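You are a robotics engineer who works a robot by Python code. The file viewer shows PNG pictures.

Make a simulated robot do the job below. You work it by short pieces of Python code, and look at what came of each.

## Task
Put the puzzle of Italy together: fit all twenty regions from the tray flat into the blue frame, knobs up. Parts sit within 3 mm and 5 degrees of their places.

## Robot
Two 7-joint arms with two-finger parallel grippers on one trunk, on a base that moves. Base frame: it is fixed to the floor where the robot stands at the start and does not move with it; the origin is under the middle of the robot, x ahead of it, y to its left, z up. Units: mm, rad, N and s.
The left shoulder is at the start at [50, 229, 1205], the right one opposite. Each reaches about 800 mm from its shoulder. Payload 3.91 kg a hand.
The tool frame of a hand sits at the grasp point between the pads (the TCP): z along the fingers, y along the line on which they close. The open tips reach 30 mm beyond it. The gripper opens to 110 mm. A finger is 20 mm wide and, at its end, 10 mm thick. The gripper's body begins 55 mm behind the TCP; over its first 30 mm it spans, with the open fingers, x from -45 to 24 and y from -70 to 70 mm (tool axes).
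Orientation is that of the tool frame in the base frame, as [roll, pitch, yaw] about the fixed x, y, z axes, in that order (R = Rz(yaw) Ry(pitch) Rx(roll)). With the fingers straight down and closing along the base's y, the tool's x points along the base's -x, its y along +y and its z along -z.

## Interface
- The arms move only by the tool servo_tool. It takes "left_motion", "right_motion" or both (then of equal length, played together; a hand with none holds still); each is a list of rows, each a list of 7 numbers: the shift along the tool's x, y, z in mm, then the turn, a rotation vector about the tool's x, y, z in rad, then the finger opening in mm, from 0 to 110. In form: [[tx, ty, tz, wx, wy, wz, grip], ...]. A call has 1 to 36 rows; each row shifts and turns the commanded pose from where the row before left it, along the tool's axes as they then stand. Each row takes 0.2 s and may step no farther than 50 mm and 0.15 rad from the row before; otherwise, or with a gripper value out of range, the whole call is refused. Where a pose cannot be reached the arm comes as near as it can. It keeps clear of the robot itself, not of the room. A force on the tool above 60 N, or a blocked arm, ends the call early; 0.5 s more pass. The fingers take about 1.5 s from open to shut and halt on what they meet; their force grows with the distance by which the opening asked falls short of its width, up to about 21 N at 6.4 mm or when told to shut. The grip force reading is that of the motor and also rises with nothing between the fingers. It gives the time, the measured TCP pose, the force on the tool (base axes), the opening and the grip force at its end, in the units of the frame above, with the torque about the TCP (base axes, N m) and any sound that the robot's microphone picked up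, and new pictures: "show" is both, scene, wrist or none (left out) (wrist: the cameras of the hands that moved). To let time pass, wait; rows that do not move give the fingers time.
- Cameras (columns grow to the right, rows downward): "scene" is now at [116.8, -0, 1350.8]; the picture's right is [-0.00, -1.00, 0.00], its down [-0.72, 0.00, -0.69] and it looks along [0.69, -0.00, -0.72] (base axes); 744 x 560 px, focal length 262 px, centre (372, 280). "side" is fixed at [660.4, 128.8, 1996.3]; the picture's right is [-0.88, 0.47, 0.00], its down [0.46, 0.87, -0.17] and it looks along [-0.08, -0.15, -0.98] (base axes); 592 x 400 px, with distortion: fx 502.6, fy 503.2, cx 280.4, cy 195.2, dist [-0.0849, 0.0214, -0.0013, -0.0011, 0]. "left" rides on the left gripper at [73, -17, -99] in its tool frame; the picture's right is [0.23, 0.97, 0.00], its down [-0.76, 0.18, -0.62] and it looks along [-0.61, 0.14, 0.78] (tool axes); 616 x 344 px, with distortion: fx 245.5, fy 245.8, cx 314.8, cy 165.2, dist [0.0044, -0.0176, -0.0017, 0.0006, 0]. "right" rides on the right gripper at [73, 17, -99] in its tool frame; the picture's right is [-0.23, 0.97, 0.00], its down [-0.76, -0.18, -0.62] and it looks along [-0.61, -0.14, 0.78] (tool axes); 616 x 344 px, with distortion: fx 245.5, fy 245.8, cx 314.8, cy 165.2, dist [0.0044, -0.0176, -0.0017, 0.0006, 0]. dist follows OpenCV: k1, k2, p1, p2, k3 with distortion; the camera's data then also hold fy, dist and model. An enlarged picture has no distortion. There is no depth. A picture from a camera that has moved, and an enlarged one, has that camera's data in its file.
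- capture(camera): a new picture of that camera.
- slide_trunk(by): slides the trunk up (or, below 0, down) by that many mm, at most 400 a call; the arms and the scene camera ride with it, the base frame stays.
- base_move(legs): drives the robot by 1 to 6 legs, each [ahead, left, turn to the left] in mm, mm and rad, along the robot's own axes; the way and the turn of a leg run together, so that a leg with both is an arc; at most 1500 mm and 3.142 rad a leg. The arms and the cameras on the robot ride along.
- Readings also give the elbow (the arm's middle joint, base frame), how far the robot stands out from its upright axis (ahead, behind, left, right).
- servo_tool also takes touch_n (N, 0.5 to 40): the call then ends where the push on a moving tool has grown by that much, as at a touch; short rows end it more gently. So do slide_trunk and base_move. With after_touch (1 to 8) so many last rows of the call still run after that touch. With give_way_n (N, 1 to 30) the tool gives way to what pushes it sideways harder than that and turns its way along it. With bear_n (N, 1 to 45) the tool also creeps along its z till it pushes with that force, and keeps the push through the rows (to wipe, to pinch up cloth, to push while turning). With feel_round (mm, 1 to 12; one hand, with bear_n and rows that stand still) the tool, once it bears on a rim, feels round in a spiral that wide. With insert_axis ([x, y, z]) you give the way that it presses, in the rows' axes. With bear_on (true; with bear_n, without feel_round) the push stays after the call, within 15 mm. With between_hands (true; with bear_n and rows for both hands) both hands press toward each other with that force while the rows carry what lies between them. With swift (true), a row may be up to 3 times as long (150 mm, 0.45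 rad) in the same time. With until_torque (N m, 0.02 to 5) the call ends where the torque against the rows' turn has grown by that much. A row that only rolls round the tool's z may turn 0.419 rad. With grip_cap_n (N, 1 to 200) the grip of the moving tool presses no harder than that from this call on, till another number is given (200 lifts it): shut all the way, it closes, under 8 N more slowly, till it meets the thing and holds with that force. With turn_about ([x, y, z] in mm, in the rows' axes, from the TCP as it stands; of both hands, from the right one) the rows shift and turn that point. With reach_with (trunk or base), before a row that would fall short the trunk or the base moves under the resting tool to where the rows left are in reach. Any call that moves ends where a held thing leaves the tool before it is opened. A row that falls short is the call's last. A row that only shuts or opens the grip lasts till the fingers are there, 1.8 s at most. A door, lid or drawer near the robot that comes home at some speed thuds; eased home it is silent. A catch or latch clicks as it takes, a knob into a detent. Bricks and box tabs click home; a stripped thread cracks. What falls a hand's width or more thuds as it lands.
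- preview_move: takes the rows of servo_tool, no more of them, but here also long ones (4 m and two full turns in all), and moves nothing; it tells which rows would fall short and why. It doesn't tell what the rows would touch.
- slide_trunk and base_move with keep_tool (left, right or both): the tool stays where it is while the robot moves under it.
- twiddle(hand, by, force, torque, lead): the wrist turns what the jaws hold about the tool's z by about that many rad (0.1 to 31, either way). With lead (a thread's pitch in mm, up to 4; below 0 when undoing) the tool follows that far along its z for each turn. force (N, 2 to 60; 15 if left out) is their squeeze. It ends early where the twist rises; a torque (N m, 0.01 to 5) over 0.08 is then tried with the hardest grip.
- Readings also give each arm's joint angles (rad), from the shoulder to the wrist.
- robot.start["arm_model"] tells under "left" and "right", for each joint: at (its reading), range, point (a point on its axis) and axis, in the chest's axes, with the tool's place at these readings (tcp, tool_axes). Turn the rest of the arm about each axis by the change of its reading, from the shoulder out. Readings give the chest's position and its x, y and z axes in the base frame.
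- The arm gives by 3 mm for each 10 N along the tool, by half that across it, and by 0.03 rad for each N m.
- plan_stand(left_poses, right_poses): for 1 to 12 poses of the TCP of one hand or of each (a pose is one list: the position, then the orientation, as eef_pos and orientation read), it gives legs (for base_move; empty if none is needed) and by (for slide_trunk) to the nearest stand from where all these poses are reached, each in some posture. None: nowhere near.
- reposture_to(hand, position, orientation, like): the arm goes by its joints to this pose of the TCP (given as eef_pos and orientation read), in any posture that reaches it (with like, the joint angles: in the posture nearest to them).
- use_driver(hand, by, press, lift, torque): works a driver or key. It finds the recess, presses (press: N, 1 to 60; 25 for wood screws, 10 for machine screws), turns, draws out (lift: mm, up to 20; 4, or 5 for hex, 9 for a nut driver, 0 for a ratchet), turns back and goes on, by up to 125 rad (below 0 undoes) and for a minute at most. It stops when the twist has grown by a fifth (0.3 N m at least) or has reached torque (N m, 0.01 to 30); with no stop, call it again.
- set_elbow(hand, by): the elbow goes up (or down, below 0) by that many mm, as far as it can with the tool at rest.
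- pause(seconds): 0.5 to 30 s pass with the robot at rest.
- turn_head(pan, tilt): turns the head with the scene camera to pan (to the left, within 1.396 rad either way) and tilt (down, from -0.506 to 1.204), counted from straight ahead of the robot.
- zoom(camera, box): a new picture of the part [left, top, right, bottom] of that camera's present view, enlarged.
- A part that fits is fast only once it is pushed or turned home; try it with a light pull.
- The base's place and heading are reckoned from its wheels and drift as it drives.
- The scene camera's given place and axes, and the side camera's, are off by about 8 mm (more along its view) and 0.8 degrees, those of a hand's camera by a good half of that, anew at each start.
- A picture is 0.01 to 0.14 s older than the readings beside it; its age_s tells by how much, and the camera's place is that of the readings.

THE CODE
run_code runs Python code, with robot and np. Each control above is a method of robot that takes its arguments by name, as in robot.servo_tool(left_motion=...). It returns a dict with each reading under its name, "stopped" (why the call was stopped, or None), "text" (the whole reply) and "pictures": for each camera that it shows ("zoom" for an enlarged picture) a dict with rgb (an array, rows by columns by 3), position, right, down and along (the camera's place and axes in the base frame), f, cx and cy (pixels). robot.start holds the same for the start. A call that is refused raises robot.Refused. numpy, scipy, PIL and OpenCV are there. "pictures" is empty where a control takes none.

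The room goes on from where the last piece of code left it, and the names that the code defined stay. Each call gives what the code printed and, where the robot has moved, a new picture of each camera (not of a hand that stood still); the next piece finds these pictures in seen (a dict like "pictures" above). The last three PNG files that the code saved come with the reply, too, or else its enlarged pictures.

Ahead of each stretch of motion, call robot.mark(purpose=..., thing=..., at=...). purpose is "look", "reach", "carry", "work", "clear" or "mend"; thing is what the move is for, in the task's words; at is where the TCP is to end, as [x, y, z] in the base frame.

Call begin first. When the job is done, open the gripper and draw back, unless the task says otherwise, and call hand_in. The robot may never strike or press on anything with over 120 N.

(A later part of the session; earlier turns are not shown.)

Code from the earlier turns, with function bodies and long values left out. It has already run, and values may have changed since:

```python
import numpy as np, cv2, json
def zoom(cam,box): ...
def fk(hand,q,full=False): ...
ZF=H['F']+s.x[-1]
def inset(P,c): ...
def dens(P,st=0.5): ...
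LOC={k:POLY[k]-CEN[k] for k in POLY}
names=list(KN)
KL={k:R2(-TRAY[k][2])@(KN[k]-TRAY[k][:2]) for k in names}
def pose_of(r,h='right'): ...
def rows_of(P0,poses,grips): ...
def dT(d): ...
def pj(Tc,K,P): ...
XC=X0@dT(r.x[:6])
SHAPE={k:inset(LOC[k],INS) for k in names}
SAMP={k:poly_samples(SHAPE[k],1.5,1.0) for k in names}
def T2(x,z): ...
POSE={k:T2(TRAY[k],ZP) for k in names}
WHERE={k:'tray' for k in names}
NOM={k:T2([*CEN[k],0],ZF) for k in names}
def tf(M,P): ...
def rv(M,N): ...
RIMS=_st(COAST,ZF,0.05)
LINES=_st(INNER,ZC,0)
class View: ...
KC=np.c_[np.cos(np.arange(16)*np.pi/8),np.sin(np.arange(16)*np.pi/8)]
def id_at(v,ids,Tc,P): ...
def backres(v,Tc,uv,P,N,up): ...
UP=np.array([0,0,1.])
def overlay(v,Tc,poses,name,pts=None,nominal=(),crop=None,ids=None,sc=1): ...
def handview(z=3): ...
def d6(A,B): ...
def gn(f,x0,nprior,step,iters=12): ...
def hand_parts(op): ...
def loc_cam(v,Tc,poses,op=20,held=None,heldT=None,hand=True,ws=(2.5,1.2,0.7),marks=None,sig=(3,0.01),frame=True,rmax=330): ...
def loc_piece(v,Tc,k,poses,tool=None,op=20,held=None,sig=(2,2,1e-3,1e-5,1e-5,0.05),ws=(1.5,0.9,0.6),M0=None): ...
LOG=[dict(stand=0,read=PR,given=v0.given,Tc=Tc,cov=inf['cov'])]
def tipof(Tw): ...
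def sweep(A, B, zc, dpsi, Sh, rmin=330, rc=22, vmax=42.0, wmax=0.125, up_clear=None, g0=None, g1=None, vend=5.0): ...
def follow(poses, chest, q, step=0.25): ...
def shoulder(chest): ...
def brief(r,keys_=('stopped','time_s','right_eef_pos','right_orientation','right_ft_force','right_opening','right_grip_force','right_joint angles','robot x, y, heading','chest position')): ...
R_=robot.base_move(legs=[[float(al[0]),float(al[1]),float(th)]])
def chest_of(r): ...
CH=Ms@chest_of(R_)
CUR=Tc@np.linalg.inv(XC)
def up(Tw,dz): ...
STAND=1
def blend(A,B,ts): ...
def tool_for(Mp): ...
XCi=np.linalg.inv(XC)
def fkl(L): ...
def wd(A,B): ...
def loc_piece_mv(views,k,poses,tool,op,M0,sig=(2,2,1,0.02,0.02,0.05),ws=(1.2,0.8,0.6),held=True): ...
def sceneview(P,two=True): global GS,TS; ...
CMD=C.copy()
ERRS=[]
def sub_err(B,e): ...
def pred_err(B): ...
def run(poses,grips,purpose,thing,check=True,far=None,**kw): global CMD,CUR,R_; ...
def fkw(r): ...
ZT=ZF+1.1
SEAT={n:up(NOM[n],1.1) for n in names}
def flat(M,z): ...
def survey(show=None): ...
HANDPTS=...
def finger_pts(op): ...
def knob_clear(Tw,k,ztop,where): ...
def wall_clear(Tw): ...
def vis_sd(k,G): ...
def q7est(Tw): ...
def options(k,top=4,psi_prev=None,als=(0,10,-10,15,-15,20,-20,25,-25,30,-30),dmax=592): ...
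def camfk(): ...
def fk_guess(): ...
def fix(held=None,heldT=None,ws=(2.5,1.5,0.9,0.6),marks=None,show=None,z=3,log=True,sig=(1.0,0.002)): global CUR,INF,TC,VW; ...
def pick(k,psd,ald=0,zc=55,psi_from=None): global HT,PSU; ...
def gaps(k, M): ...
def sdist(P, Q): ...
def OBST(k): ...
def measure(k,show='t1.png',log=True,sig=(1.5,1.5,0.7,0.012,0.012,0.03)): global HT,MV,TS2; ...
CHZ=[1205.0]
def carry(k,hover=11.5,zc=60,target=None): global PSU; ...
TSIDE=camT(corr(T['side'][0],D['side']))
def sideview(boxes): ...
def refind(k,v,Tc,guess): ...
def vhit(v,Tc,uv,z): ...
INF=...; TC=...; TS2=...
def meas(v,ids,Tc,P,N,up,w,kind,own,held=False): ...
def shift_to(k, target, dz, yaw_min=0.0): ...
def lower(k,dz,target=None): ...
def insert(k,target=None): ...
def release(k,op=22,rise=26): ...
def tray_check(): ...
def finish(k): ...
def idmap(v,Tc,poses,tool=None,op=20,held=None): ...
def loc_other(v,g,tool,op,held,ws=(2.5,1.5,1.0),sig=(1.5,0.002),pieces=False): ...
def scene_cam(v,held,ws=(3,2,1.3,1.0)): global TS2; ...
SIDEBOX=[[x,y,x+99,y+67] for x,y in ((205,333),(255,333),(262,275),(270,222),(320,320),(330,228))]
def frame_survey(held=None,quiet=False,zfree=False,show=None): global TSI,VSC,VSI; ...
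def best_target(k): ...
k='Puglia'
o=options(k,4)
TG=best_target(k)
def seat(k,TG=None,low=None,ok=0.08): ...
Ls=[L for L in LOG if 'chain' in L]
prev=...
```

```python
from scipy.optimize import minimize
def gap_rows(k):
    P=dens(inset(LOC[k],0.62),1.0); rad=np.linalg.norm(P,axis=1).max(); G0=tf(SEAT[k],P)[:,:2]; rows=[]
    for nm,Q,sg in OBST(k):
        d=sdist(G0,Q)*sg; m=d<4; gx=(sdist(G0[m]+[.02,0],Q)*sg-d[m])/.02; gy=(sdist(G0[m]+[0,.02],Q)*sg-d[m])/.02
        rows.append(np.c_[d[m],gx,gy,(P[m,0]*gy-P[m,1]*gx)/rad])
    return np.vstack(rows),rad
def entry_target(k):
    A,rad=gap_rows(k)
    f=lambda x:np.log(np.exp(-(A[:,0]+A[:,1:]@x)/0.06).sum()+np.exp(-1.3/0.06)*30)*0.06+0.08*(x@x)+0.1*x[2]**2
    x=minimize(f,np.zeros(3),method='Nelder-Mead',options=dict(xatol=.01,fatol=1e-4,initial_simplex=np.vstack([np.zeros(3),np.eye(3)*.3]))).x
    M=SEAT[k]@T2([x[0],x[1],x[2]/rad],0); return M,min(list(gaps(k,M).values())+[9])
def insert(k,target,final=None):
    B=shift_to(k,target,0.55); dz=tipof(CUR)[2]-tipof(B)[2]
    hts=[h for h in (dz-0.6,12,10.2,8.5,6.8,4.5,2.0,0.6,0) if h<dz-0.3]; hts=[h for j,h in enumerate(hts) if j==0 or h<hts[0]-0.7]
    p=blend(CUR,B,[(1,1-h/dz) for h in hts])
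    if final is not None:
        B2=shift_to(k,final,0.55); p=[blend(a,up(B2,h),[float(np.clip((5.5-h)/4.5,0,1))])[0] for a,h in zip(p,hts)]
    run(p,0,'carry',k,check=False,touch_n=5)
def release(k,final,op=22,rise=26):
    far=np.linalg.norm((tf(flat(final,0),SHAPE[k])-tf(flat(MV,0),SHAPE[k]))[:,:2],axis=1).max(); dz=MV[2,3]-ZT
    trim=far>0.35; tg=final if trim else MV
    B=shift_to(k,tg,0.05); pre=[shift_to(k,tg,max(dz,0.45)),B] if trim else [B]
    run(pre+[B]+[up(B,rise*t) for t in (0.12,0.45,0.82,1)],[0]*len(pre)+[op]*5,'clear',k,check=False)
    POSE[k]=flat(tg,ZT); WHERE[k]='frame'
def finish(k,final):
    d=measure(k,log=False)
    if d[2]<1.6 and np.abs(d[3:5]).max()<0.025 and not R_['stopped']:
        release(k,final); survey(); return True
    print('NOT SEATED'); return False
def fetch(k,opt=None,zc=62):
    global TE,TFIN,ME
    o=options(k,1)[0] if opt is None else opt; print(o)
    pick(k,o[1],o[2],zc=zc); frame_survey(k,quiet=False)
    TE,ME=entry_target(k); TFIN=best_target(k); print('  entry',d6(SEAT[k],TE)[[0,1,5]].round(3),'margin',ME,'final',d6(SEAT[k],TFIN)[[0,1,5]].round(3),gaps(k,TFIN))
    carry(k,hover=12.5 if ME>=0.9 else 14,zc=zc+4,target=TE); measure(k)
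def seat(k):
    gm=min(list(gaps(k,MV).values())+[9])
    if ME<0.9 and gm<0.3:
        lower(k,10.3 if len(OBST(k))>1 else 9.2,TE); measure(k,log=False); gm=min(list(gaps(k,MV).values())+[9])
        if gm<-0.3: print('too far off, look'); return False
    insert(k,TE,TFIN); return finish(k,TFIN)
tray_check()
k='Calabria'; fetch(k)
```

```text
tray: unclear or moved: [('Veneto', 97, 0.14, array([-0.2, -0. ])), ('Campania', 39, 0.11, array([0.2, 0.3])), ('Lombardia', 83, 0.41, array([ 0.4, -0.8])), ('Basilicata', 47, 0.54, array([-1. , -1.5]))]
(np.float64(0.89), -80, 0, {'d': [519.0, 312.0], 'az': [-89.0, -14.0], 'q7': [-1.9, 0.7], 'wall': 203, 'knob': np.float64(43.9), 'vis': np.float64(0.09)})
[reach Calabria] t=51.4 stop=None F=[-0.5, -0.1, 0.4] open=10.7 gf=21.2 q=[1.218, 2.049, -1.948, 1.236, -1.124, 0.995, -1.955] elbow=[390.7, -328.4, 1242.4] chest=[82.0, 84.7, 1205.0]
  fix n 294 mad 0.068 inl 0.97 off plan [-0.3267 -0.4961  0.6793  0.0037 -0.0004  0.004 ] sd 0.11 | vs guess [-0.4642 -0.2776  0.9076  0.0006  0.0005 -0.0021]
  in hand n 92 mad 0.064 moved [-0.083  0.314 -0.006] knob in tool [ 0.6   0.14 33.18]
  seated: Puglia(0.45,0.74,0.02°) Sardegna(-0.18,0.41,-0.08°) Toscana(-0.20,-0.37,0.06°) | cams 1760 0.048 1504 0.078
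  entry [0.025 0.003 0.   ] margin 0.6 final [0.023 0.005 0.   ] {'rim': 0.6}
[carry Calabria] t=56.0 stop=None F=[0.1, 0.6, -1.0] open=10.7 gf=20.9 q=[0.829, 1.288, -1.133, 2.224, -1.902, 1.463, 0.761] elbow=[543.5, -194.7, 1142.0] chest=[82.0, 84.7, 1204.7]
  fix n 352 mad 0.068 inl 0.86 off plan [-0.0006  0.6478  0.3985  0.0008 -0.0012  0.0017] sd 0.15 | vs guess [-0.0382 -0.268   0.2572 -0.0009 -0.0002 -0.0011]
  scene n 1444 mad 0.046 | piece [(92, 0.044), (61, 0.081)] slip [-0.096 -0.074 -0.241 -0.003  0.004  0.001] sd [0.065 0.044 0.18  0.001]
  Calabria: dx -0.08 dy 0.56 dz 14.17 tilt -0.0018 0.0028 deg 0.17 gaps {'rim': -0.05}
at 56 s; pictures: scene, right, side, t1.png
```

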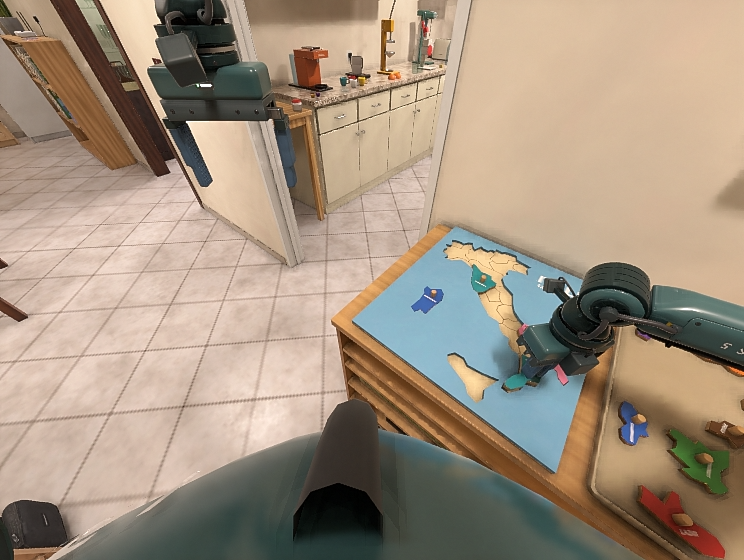

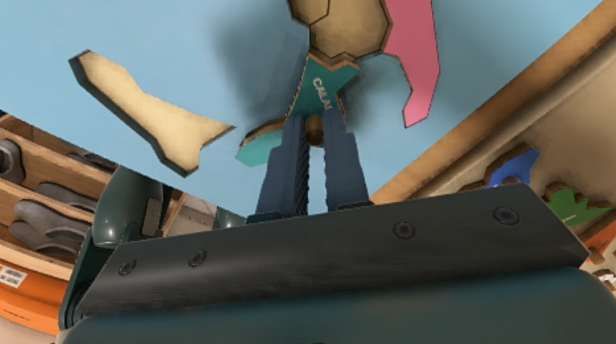

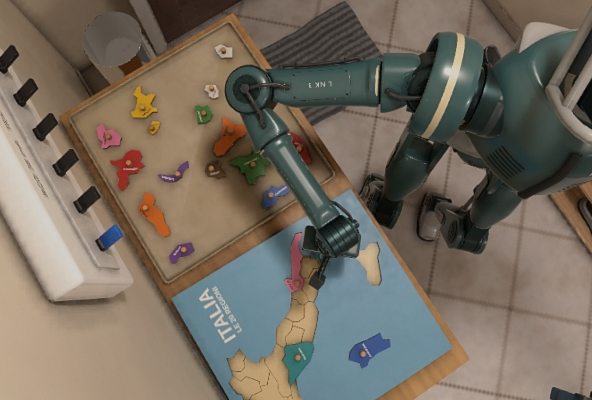

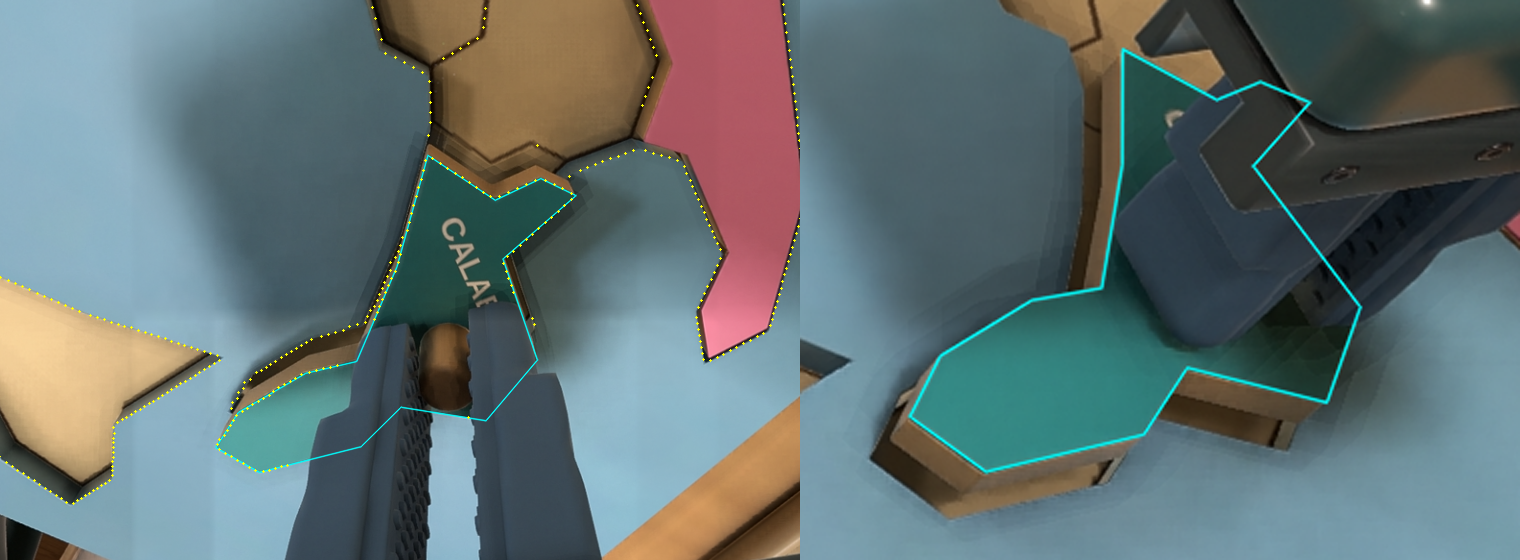

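```python
def tray_check(only=None):
    left=[n for n in names if WHERE[n]=='tray']
    if not left: return
    v=View([zoom('side',b) for b in ([85,75,233,175],[110,170,258,270],[170,25,318,125],[180,115,328,215])]); bad=[];hid=[]
    for n in left:
        M,i=loc_piece(v,TSIDE,n,POSE,CUR,R_['right_opening'],None,ws=(2,1.4))
        ids=i['ids']; vis=(id_at(v,ids,TSIDE,tf(POSE[n],SAMP[n][0]-1.5*SAMP[n][1]))<200).mean()
        if vis<0.5: hid.append(n)
        elif i['n']<0.5*vis*len(SAMP[n][0]) or i['mad']>0.3 or np.abs(i['d'][:2]).max()>0.8: bad.append((n,i['n'],round(i['mad'],2),i['d'][:2].round(1)))
    print('  tray: moved?',bad,'hidden',hid); return bad
seat(k); tray_check()
```

```text
[carry Calabria] t=56.9 stop=None F=[1.2, 0.6, -0.3] open=10.7 gf=21.6 q=[0.819, 1.286, -1.14, 2.217, -1.913, 1.45, 0.757] elbow=[542.3, -194.0, 1141.1] chest=[82.0, 84.7, 1204.7]
  fix n 361 mad 0.079 inl 0.87 off plan [ 0.7522  0.0597 -0.1533  0.0004  0.001   0.0032] sd 0.14 | vs guess [ 0.7759 -0.2538  0.4276 -0.0007 -0.0007 -0.002 ]
  scene n 1452 mad 0.049 | piece [(92, 0.114), (60, 0.091)] slip [ 0.073  0.093  0.3   -0.002 -0.005  0.003] sd [0.066 0.055 0.2   0.002]
  Calabria: dx 0.80 dy 0.11 dz 9.30 tilt -0.0039 -0.0008 deg 0.36 gaps {'rim': -0.09}
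[carry Calabria] t=58.3 stop=None F=[0.2, 0.0, 0.4] open=10.7 gf=21.4 q=[0.803, 1.279, -1.148, 2.21, -1.936, 1.435, 0.77] elbow=[541.1, -194.5, 1138.5] chest=[82.0, 84.7, 1204.7]
  fix n 362 mad 0.081 inl 0.89 off plan [-0.6057 -0.0297  0.6238  0.0005 -0.0002 -0.003 ] sd 0.13 | vs guess [-0.3178 -0.6519 -0.2438 -0.0011  0.0021 -0.0011]
  scene n 1446 mad 0.048 | piece [(92, 0.05), (57, 0.066)] slip [ 0.067 -0.053  0.067  0.004  0.001 -0.001] sd [0.063 0.046 0.178 0.001]
  Calabria: dx -0.48 dy -0.04 dz 1.28 tilt 0.0002 0.0004 deg -0.25 gaps {'rim': 0.09}
[clear Calabria] t=60.3 stop=None F=[0.9, -0.2, -0.3] open=21.6 gf=0.0 q=[0.84, 1.302, -1.112, 2.239, -1.876, 1.485, 0.768] elbow=[541.9, -195.3, 1147.2] chest=[81.9, 84.7, 1204.7]
  fix n 411 mad 0.085 inl 0.88 off plan [ 0.2296 -0.9664 -0.9677 -0.0007 -0.0005 -0.0039] sd 0.17 | vs guess [-0.3765  0.6413  0.2831  0.0015  0.0008  0.0007]
    Puglia n 103 mad 0.040 dx 0.37 dy 0.93 deg 0.13 max 1.07 bias -0.01
    Calabria n 120 mad 0.099 dx -0.16 dy -0.41 deg 0.12 max 0.54 bias -0.10
  tray: moved? [] hidden ['Basilicata', 'Lazio']
at 60 s; pictures: scene, right, side, t1.png
```

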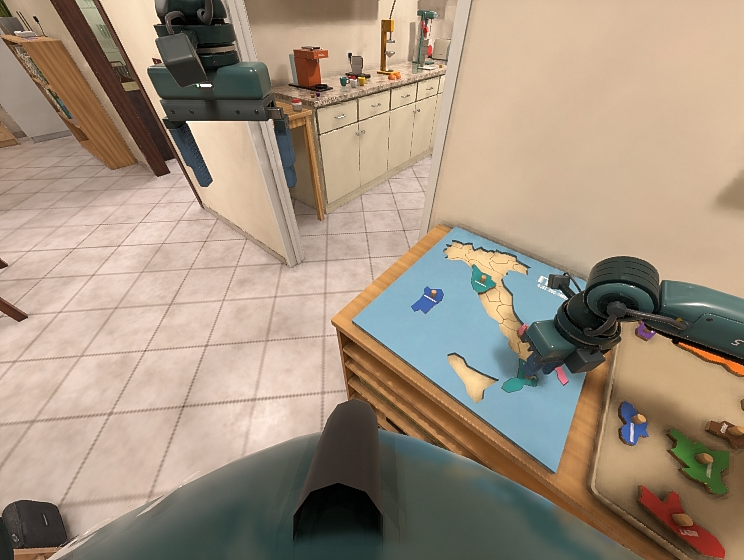

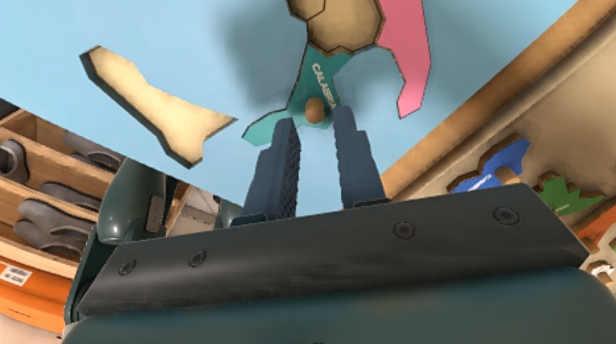

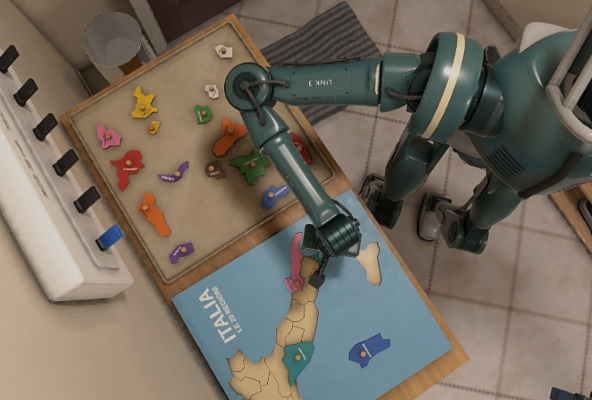

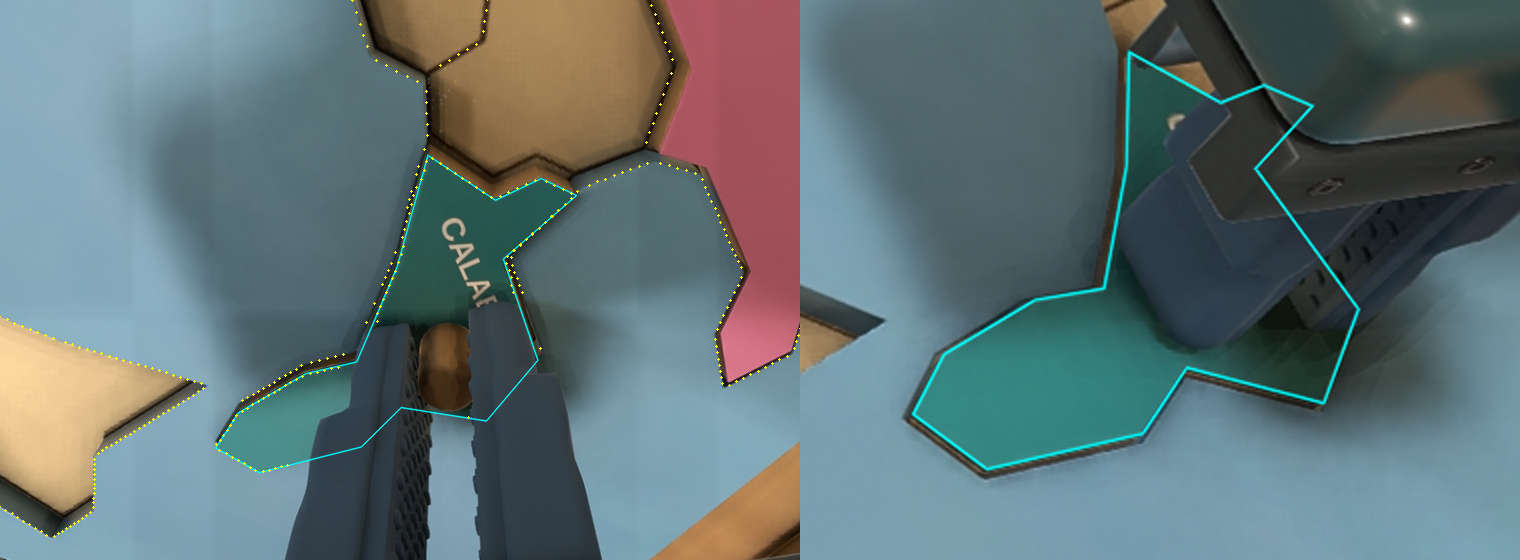

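```python
ELOC=[]
def run(poses,grips,purpose,thing,check=True,far=None,avg=False,**kw):
    global CUR,R_,CMD,ELOC
    if np.isscalar(grips): grips=[grips]*len(poses)
    e0=wd(CMD,CUR); hh=np.zeros(len(poses)); e1=e0.copy()
    if far is not None: hh=far; e1=pred_err(poses[-1]); ELOC=[e1.copy()]
    elif avg and ELOC:
        m=np.mean(ELOC,0); j=[0,1,2,5]; e1[j]=0.45*e0[j]+0.55*m[j]; hh=np.ones(len(poses)); ELOC.append(e0)
    cp=[sub_err(B,e0+(e1-e0)*h) for B,h in zip(poses,hh)]
    rows=rows_of(CMD,cp,grips); a=np.array(rows)
    assert len(rows)<=36 and np.linalg.norm(a[:,:3],axis=1).max()<50 and np.linalg.norm(a[:,3:6],axis=1).max()<0.15,(len(rows),np.linalg.norm(a[:,:3],axis=1).max(),np.linalg.norm(a[:,3:6],axis=1).max())
    if check:
        t=robot.preview_move(right_motion=rows)['text']
        if 'every row' not in t: raise RuntimeError(t)
    robot.mark(purpose=purpose,thing=thing,at=[round(float(x),1) for x in poses[-1][:3,3]])
    R_=robot.servo_tool(right_motion=rows,**kw); CUR=poses[-1].copy(); CMD=cp[-1].copy()
    snd=[l for l in R_['text'].split('\n') if 'sound' in l.lower() or 'heard' in l.lower()]
    print(f"[{purpose} {thing}] t={R_['time_s']} stop={R_['stopped']} F={R_['right_ft_force']} open={R_['right_opening']}"+(f" q={np.round(R_['right_joint angles'],2)} elbow z={R_['right_elbow'][2]}" if far is not None else ''),*snd)
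    return R_
def fix(held=None,heldT=None,ws=(2.5,1.5,0.9,0.6),marks=None,show=None,z=3,log=True,sig=(1.0,0.002)):
    global CUR,VW,TC,INF
    VW=handview(z); g=fk_guess()
    TC,INF=loc_cam(VW,g@XC,POSE,R_['right_opening'],held,heldT,ws=ws,sig=sig,marks=marks)
    new=TC@XCi; sd=np.sqrt(np.diag(INF['cov']))
    print('  fix n',INF['n'],'mad %.3f inl %.2f'%(INF['mad'],INF['inl']),'off plan',wd(CUR,new)[:3].round(2),'sd',sd[:3].max().round(2),'vs guess',wd(g,new)[:3].round(2))
    LOG.append(dict(stand=STAND,read=pose_of(R_),given=VW.given,Tc=TC,cov=INF['cov'],q=R_['right_joint angles'],chest=chest_of(R_),cmd=CUR.copy(),chain=CMD.copy(),F=R_['right_ft_force'],good=INF['n']>100,t=R_['time_s']))
    CUR=new
    if not R_['stopped'] and abs(R_['right_ft_force'][2])<2.5: ERRS.append((tipof(CMD),wd(CMD,CUR),STAND))
    if show: overlay(VW,TC,{},show,INF['uv'],ids=INF['ids'])
ERRS=[(tipof(L['chain']),wd(L['chain'],L['Tc']@XCi),1) for L in LOG if 'chain' in L and L.get('good',True) and abs(L['F'][2])<2.5]
def pred_err(B):
    E=[e for e in ERRS if e[2]==STAND]; P=np.array([e[0][:2] for e in E]); Y=np.array([e[1] for e in E]); p=tipof(B)[:2]
    w=np.exp(-np.linalg.norm(P-p,axis=1)/200)*0.985**np.arange(len(E))[::-1]; A=np.c_[np.ones(len(P)),(P-p)/300]
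    out=np.linalg.solve(A.T@(A*w[:,None])+np.diag([0,.05,.05])*w.sum(),A.T@(Y*w[:,None]))[0]
    out[3:]=(Y[:,3:]*w[:,None]).sum(0)/w.sum(); return out
def lower(k,dz,target=None):
    B=shift_to(k,SEAT[k] if target is None else target,dz)
    run(blend(CUR,B,[(0.7,0.3),(1,0.75),(1,1)]),0,'carry',k,check=False,avg=True)
def insert(k,target,final=None):
    B=shift_to(k,target,0.55); dz=tipof(CUR)[2]-tipof(B)[2]
    hts=[h for h in (dz-0.6,12,10.2,8.5,6.8,4.5,2.0,0.6,0) if h<dz-0.3]; hts=[h for j,h in enumerate(hts) if j==0 or h<hts[0]-0.7]
    p=blend(CUR,B,[(1,1-h/dz) for h in hts])
    if final is not None:
        B2=shift_to(k,final,0.55); p=[blend(a,up(B2,h),[float(np.clip((5.5-h)/4.5,0,1))])[0] for a,h in zip(p,hts)]
    run(p,0,'carry',k,check=False,touch_n=5,avg=True)
def release(k,final,op=22,rise=26):
    far=np.linalg.norm((tf(flat(final,0),SHAPE[k])-tf(flat(MV,0),SHAPE[k]))[:,:2],axis=1).max(); dz=MV[2,3]-ZT
    trim=far>0.35; tg=final if trim else MV
    B=shift_to(k,tg,0.05); pre=[shift_to(k,tg,max(dz,0.45)),B] if trim else [B]
    run(pre+[B]+[up(B,rise*t) for t in (0.12,0.45,0.82,1)],[0]*len(pre)+[op]*5,'clear',k,check=False,avg=trim)
    POSE[k]=flat(tg,ZT); WHERE[k]='frame'
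k='Basilicata'; fetch(k)
```

```text
(np.float64(1.36), -140, 0, {'d': [346.0, 362.0], 'az': [-90.0, -16.0], 'q7': [-0.5, 1.2], 'wall': 191, 'knob': np.float64(32.9), 'vis': np.float64(0.2)})
[reach Basilicata] t=64.9 stop=None F=[-0.6, 0.5, 0.2] open=10.8 q=[ 0.96  2.35 -1.91  2.06 -1.49  0.69 -0.33] elbow z=1315.9
  fix n 145 mad 0.094 inl 0.98 off plan [ 0.21 -0.31  0.42] sd 0.21 vs guess [-0.05  0.1   0.18]
  in hand n 41 mad 0.037 moved [ 0.164 -0.377  0.01 ] knob in tool [ 0.07  0.11 32.92]
  seated: Puglia(0.45,0.76,0.03°) Sardegna(-0.16,0.41,-0.07°) Calabria(-0.01,-0.40,-0.18°) Toscana(-0.19,-0.37,0.05°) | cams 1739 0.049 1487 0.077
  entry [0.428 0.253 0.004] margin 0.73 final [0.071 0.045 0.001] {'rim': 0.64, 'Puglia': 0.77, 'Calabria': 1.31}
[carry Basilicata] t=69.1 stop=None F=[-0.3, -0.9, 0.1] open=10.8 q=[ 0.87  1.23 -1.1   2.03 -1.85  1.48  1.21] elbow z=1132.0
  fix n 350 mad 0.082 inl 0.89 off plan [0.08 0.1  0.52] sd 0.1 vs guess [ 0.65  0.35 -0.89]
  scene n 1597 mad 0.050 | piece [(42, 0.039), (50, 0.079)] slip [-0.366  0.061 -0.391  0.001  0.011 -0.006] sd [0.082 0.061 0.142 0.004]
  Basilicata: dx 0.16 dy 0.42 dz 14.11 tilt 0.0031 0.0124 deg -0.14 gaps {'rim': 0.37, 'Puglia': 1.07, 'Calabria': 1.48}
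at 69 s; pictures: scene, right, side, t1.png
```

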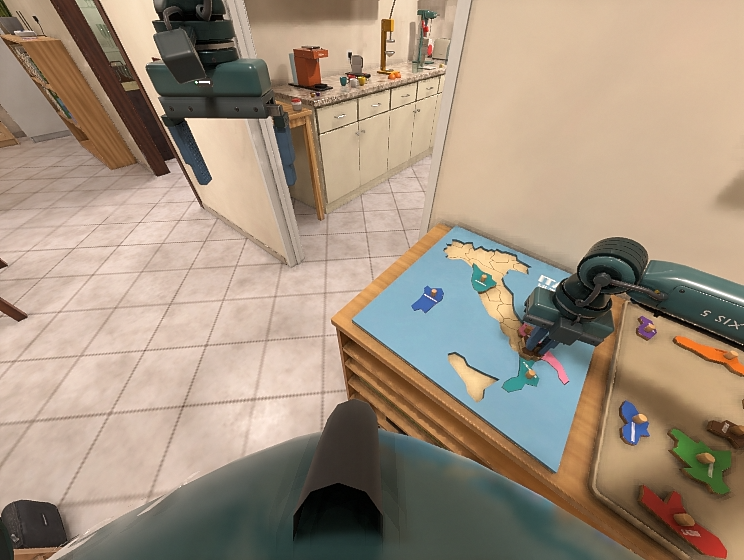

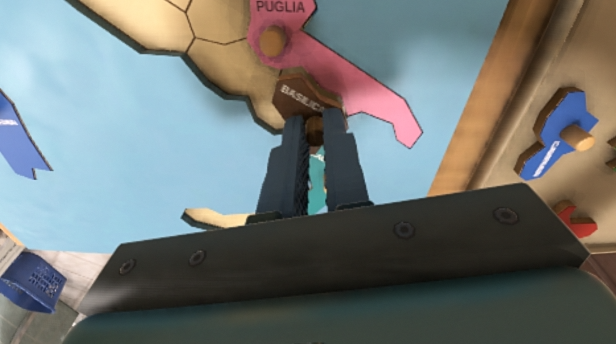

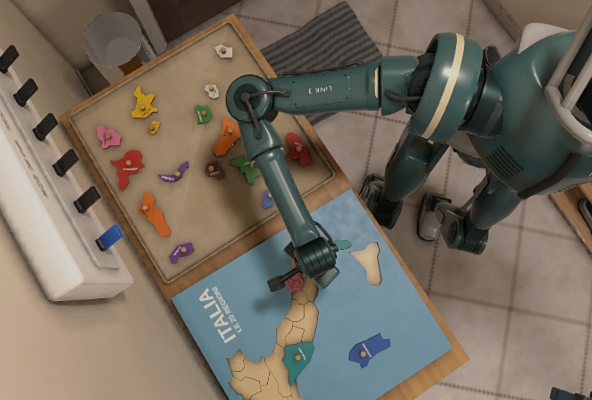

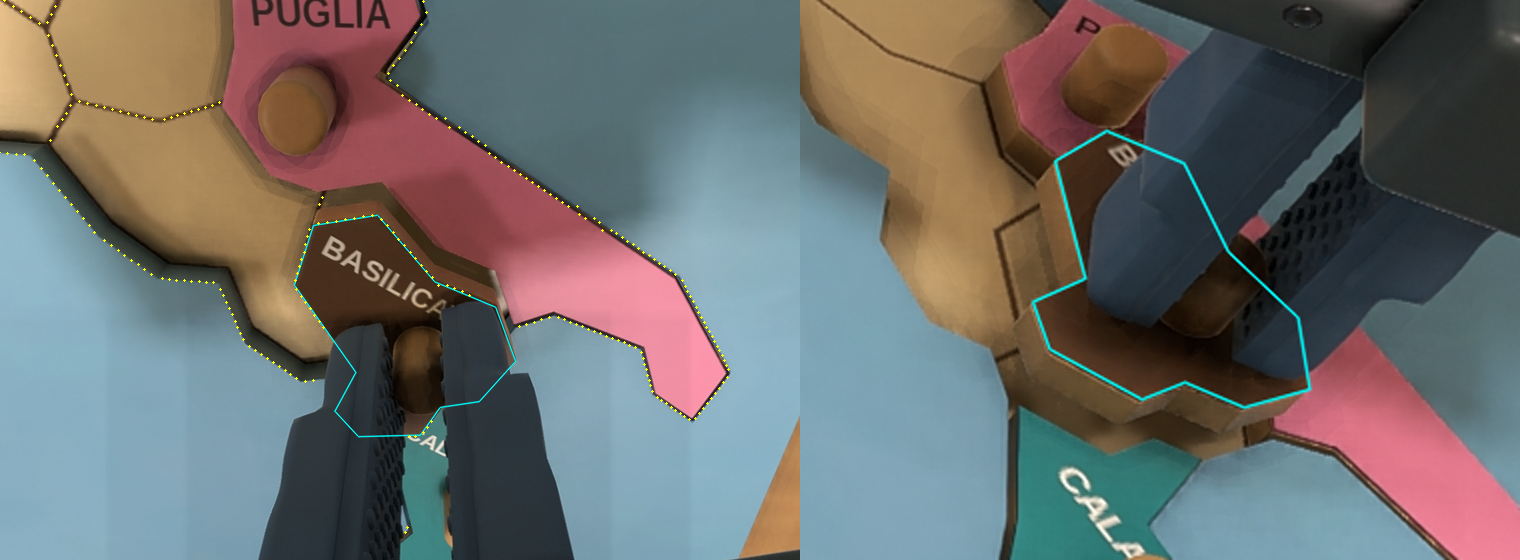

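```python
if seat(k) and not tray_check():
    k='Campania'; fetch(k)
```

```text
[carry Basilicata] t=71.1 stop=None F=[0.2, -0.4, -0.3] open=10.8
  fix n 302 mad 0.098 inl 0.86 off plan [0.67 0.06 0.57] sd 0.1 vs guess [ 0.04  0.06 -1.59]
  scene n 1580 mad 0.049 | piece [(42, 0.072), (48, 0.106)] slip [-0.056  0.07   0.239  0.002 -0.     0.003] sd [0.099 0.058 0.142 0.004]
  Basilicata: dx 0.69 dy 0.17 dz 1.37 tilt 0.0053 0.0123 deg 0.04 gaps {'rim': 0.94, 'Puglia': 0.61, 'Calabria': 1.95}
[clear Basilicata] t=73.2 stop=None F=[-0.1, -0.2, -0.2] open=21.6
  fix n 425 mad 0.083 inl 0.92 off plan [-0.21  0.06  0.58] sd 0.11 vs guess [-0.08  0.17 -1.29]
    Puglia n 177 mad 0.044 dx 0.53 dy 0.84 deg 0.05 max 1.01 bias 0.01
    Calabria n 95 mad 0.058 dx -0.01 dy -0.40 deg -0.20 max 0.56 bias 0.10
    Basilicata n 72 mad 0.080 dx -0.04 dy -0.56 deg -0.12 max 0.62 bias 0.01
  tray: moved? [] hidden ['Campania', 'Lombardia', 'Lazio']
(np.float64(1.04), -110, 0, {'d': [325.0, 402.0], 'az': [-47.0, -11.0], 'q7': [-0.2, -0.4], 'wall': 212, 'knob': np.float64(11.8), 'vis': np.float64(0.12)})
[reach Campania] t=77.2 stop=None F=[-0.2, 0.4, -0.7] open=10.4 q=[ 0.7   1.81 -1.27  2.15 -1.73  1.   -0.03] elbow z=1249.6
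  fix n 127 mad 0.056 inl 0.97 off plan [-0.89  0.58  0.56] sd 0.3 vs guess [ 0.1  -0.11 -0.9 ]
  in hand n 65 mad 0.086 moved [-0.973 -0.147  0.005] knob in tool [-0.04  0.11 33.06]
  seated: Puglia(0.47,0.78,0.02°) Sardegna(-0.16,0.40,-0.06°) Calabria(0.06,-0.41,-0.18°) Basilicata(0.01,-0.63,-0.06°) Toscana(-0.20,-0.36,0.09°) | cams 1712 0.046 1459 0.08
  entry [ 0.229 -0.065  0.002] margin 0.7 final [ 0.131 -0.082  0.   ] {'rim': 0.73, 'Puglia': 0.73, 'Basilicata': 1.61}
[carry Campania] t=80.5 stop=None F=[0.0, 0.3, -0.3] open=10.4 q=[ 0.91  1.04 -1.06  1.85 -1.89  1.58 -0.42] elbow z=1109.4
  fix n 528 mad 0.041 inl 0.96 off plan [-0.49  0.11  0.58] sd 0.12 vs guess [-0.01 -0.2   0.39]
  scene n 1074 mad 0.054 | piece [(65, 0.031), (86, 0.077)] slip [-0.033  0.152  0.022 -0.013  0.    -0.004] sd [0.043 0.052 0.1   0.002]
  Campania: dx -0.30 dy 0.20 dz 14.64 tilt -0.0161 -0.0001 deg -0.09 gaps {'rim': 0.21, 'Puglia': 1.17, 'Basilicata': 1.88}
at 80 s; pictures: scene, right, side, t1.png
```

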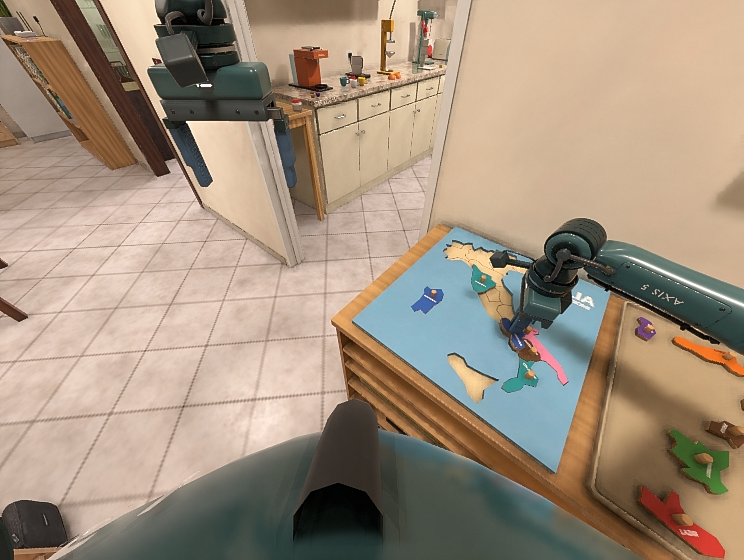

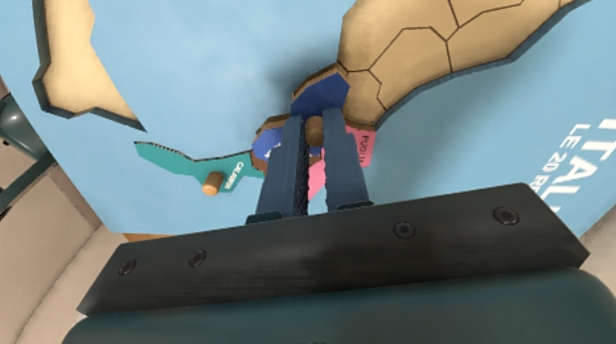

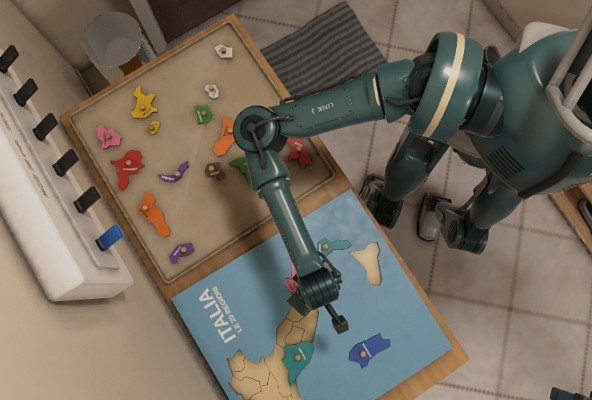

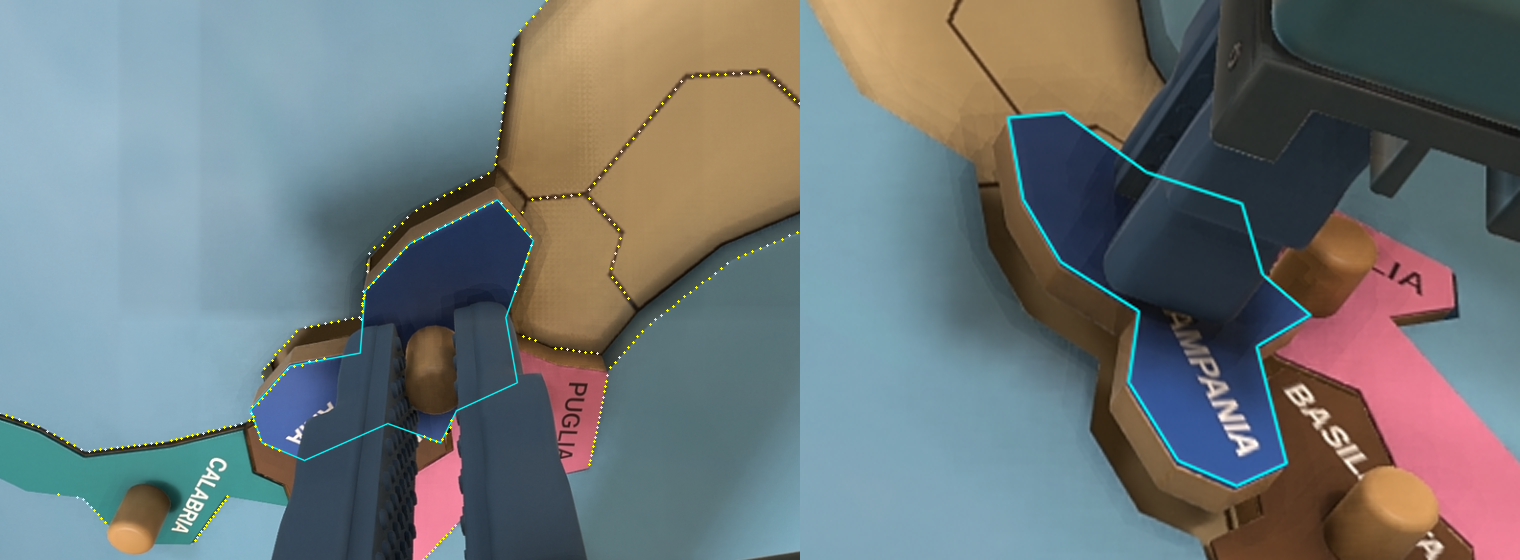

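```python
def release(k,final,op=22,rise=26):
    far=np.linalg.norm((tf(flat(final,0),SHAPE[k])-tf(flat(MV,0),SHAPE[k]))[:,:2],axis=1).max(); dz=MV[2,3]-ZT
    trim=far>0.55; tg=final if trim else MV
    B=shift_to(k,tg,0.05); pre=[shift_to(k,tg,max(dz,0.45)),B] if trim else [B]
    run(pre+[B]+[up(B,rise*t) for t in (0.12,0.45,0.82,1)],[0]*len(pre)+[op]*5,'clear',k,check=False,avg=trim)
    POSE[k]=flat(tg,ZT); WHERE[k]='frame'
def seat(k):
    gm=min(list(gaps(k,MV).values())+[9])
    if ME<0.9 and gm<0.15:
        lower(k,10.3 if len(OBST(k))>1 else 9.2,TE); measure(k,log=False); gm=min(list(gaps(k,MV).values())+[9])
        if gm<-0.4: print('too far off, look'); return False
    insert(k,TE,TFIN); return finish(k,TFIN)
if seat(k) and not tray_check():
    k='Molise'; fetch(k)
```

```text
[carry Campania] t=82.4 stop=None F=[0.2, -0.2, 0.0] open=10.4
  fix n 467 mad 0.042 inl 0.99 off plan [ 0.88 -0.13  0.28] sd 0.11 vs guess [ 0.13 -0.5   0.26]
  scene n 1078 mad 0.055 | piece [(65, 0.067), (89, 0.068)] slip [ 0.036 -0.041  0.131  0.006 -0.001  0.002] sd [0.048 0.049 0.094 0.002]
  Campania: dx 1.04 dy -0.23 dz 0.93 tilt -0.0093 -0.0011 deg -0.02 gaps {'rim': 1.16, 'Puglia': 0.06, 'Basilicata': 1.0}
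[clear Campania] t=84.5 stop=None F=[0.0, 0.3, 0.5] open=21.6
  fix n 548 mad 0.058 inl 0.96 off plan [-0.15 -0.27 -0.09] sd 0.13 vs guess [ 0.37 -0.14 -0.09]
    Puglia n 76 mad 0.039 dx 0.39 dy 0.65 deg -0.20 max 0.84 bias 0.01
    Calabria n 121 mad 0.051 dx 0.09 dy -0.49 deg -0.17 max 0.63 bias 0.15
    Campania n 93 mad 0.057 dx -0.19 dy -0.11 deg -0.04 max 0.24 bias -0.03
    Basilicata n 40 mad 0.076 dx 0.15 dy -1.02 deg -0.07 max 1.06 bias -0.16
  tray: moved? [] hidden ['Lombardia', 'Lazio']
(np.float64(2.08), -150, 0, {'d': [451.0, 427.0], 'az': [-90.0, -13.0], 'q7': [-0.5, 0.5], 'wall': 139, 'knob': np.float64(6.2), 'vis': np.float64(0.21)})
[reach Molise] t=89.5 stop=None F=[0.6, -0.9, -0.4] open=10.4 q=[ 0.96  2.17 -1.87  1.61 -1.13  0.78 -0.55] elbow z=1293.8
  fix n 195 mad 0.150 inl 0.80 off plan [ 0.31 -0.39  0.26] sd 0.24 vs guess [-0.37 -0.42  0.58]
  in hand n 29 mad 0.113 moved [ 0.5   -0.247 -0.012] knob in tool [ 0.05  0.07 32.76]
  seated: Puglia(0.48,0.76,0.00°) Sardegna(-0.15,0.40,-0.07°) Calabria(0.04,-0.39,-0.16°) Campania(-0.26,-0.04,0.06°) Basilicata(0.01,-0.58,0.03°) Toscana(-0.18,-0.37,0.06°) | cams 1684 0.051 1433 0.082
  entry [-0.166  1.063 -0.01 ] margin 1.18 final [-0.011  0.219  0.001] {'rim': 0.71, 'Puglia': 0.58, 'Campania': 1.46}
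[carry Molise] t=94.0 stop=None F=[-0.4, 0.0, -0.9] open=10.4 q=[ 0.84  0.99 -0.93  1.73 -1.94  1.63  0.52] elbow z=1088.9
  fix n 302 mad 0.073 inl 0.90 off plan [ 0.54  0.28 -0.16] sd 0.1 vs guess [ 0.34 -0.02  0.51]
  scene n 1384 mad 0.057 | piece [(30, 0.11), (28, 0.092)] slip [-0.158  0.249  0.011 -0.002  0.002  0.005] sd [0.121 0.096 0.163 0.007]
  Molise: dx 0.19 dy 1.60 dz 12.34 tilt -0.0003 0.0075 deg -0.68 gaps {'rim': 1.09, 'Puglia': 1.91, 'Campania': 1.46}
at 94 s; pictures: scene, right, side, t1.png
```

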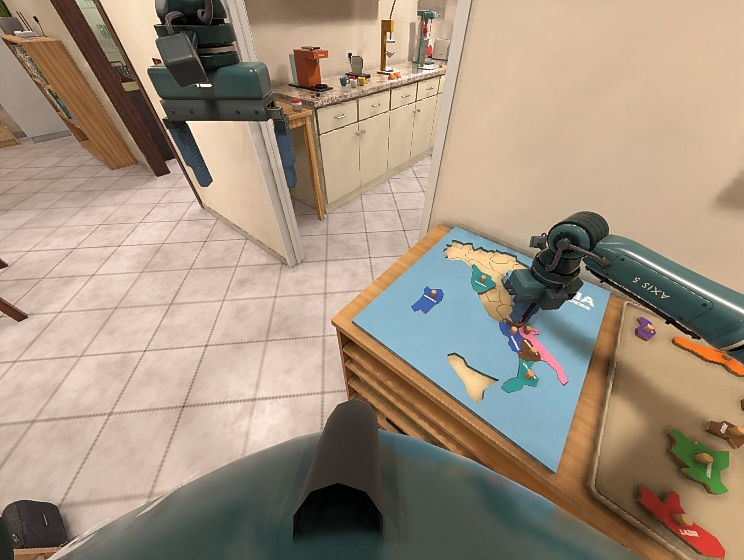

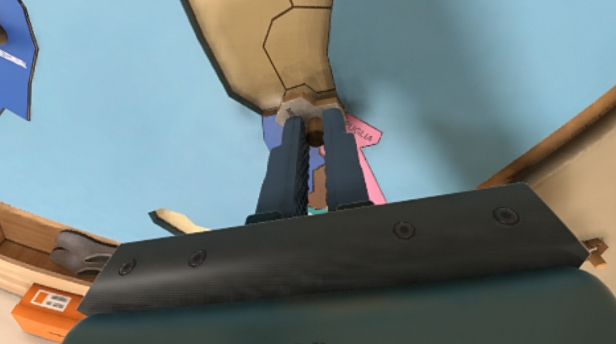

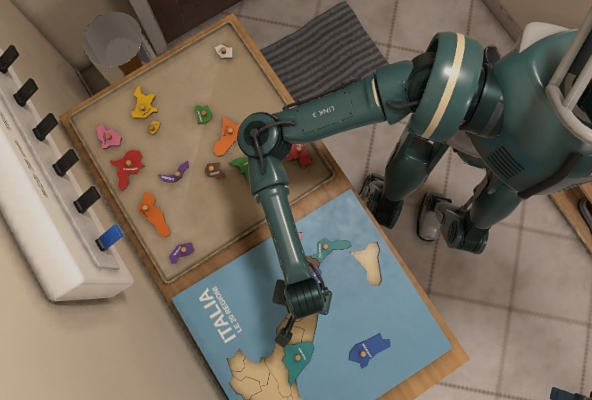

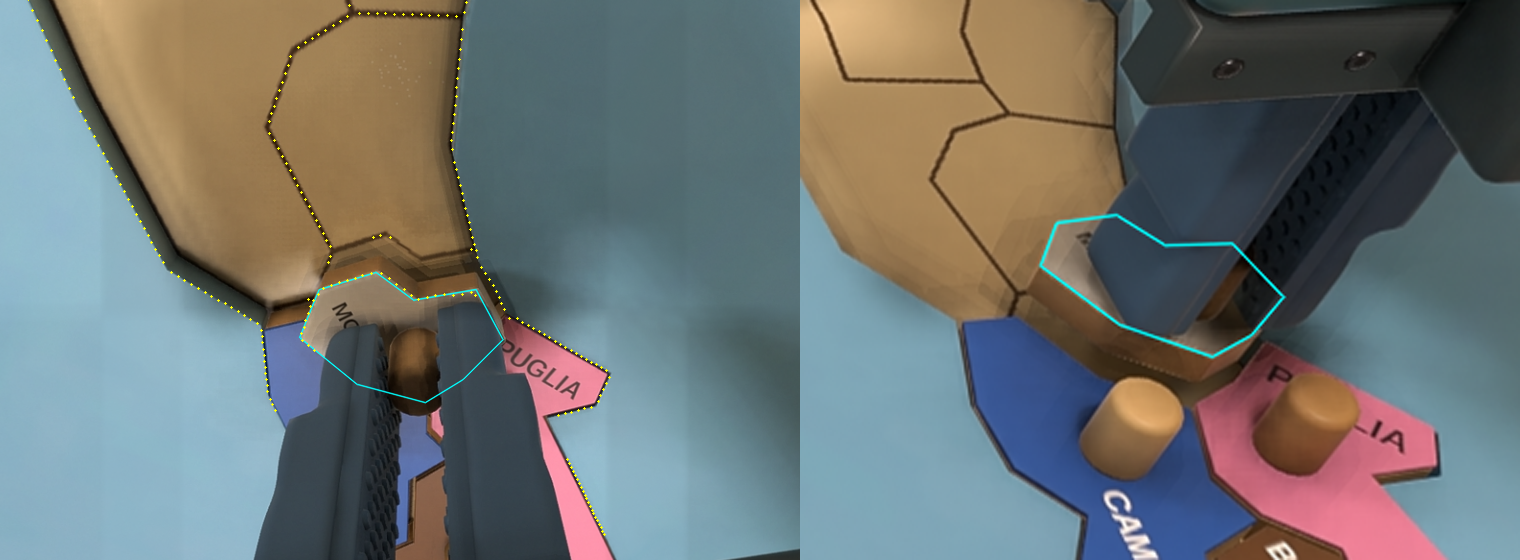

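```python
def survey(show=None): fix(marks=[],ws=(2.5,1.2,0.7),log=False)
if seat(k) and not tray_check():
    k='Abruzzo'; fetch(k)
```

```text
[carry Molise] t=95.9 stop=None F=[0.1, 1.3, 1.1] open=10.4
  fix n 226 mad 0.088 inl 0.87 off plan [-0.05  1.19  0.27] sd 0.16 vs guess [-0.8  -0.01 -0.72]
  scene n 1154 mad 0.058 | piece [(30, 0.093), (23, 0.049)] slip [ 0.17  -0.072  0.235  0.003  0.004 -0.003] sd [0.129 0.08  0.214 0.007]
  Molise: dx 0.14 dy 1.34 dz 1.07 tilt 0.0024 0.0109 deg -0.32 gaps {'rim': 1.03, 'Puglia': 1.67, 'Campania': 1.45}
[clear Molise] t=97.9 stop=None F=[-0.7, 0.0, -0.2] open=21.8
  fix n 294 mad 0.066 inl 0.93 off plan [ 0.12 -0.55  0.93] sd 0.15 vs guess [0.23 0.21 0.58]
  tray: moved? [] hidden ['Lombardia', 'Lazio']
(np.float64(1.05), -140, 0, {'d': [452.0, 464.0], 'az': [-81.0, -11.0], 'q7': [-0.5, 1.2], 'wall': 116, 'knob': np.float64(13.7), 'vis': np.float64(0.16)})
[reach Abruzzo] t=102.6 stop=None F=[-0.5, 0.7, 1.0] open=10.8 q=[ 0.79  2.06 -1.68  1.61 -1.12  0.78 -0.58] elbow z=1295.9
  fix n 384 mad 0.084 inl 0.84 off plan [-1.12  0.44  1.01] sd 0.11 vs guess [-0.11  0.03  0.33]
  in hand n 51 mad 0.035 moved [ 0.272  1.173 -0.005] knob in tool [ 1.01 -0.03 33.51]
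  seated: Puglia(0.43,0.61,-0.01°) Sardegna(-0.15,0.41,-0.07°) Calabria(0.04,-0.40,-0.16°) Campania(-0.25,-0.04,0.05°) Molise(0.22,-0.13,0.40°) Basilicata(0.01,-0.57,0.03°) Toscana(-0.18,-0.37,0.05°) | cams 1655 0.053 1406 0.086
  entry [0.19  1.321 0.   ] margin 1.21 final [-0.101  0.123 -0.   ] {'rim': 0.77, 'Molise': 0.94}
[carry Abruzzo] t=107.4 stop=None F=[-0.5, 0.1, -0.9] open=10.8 q=[ 0.86  0.84 -0.85  1.56 -2.02  1.69  1.16] elbow z=1073.2
  fix n 419 mad 0.068 inl 0.95 off plan [0.38 0.48 0.16] sd 0.11 vs guess [ 0.33 -0.32  0.35]
  scene n 1246 mad 0.063 | piece [(51, 0.058), (46, 0.135)] slip [-0.023  0.087  0.029 -0.004  0.006 -0.009] sd [0.073 0.05  0.134 0.003]
  Abruzzo: dx 0.47 dy 1.94 dz 12.69 tilt 0.0005 0.0103 deg -0.69 gaps {'rim': 1.51, 'Molise': 1.22}
at 107 s; pictures: scene, right, side, t1.png
```

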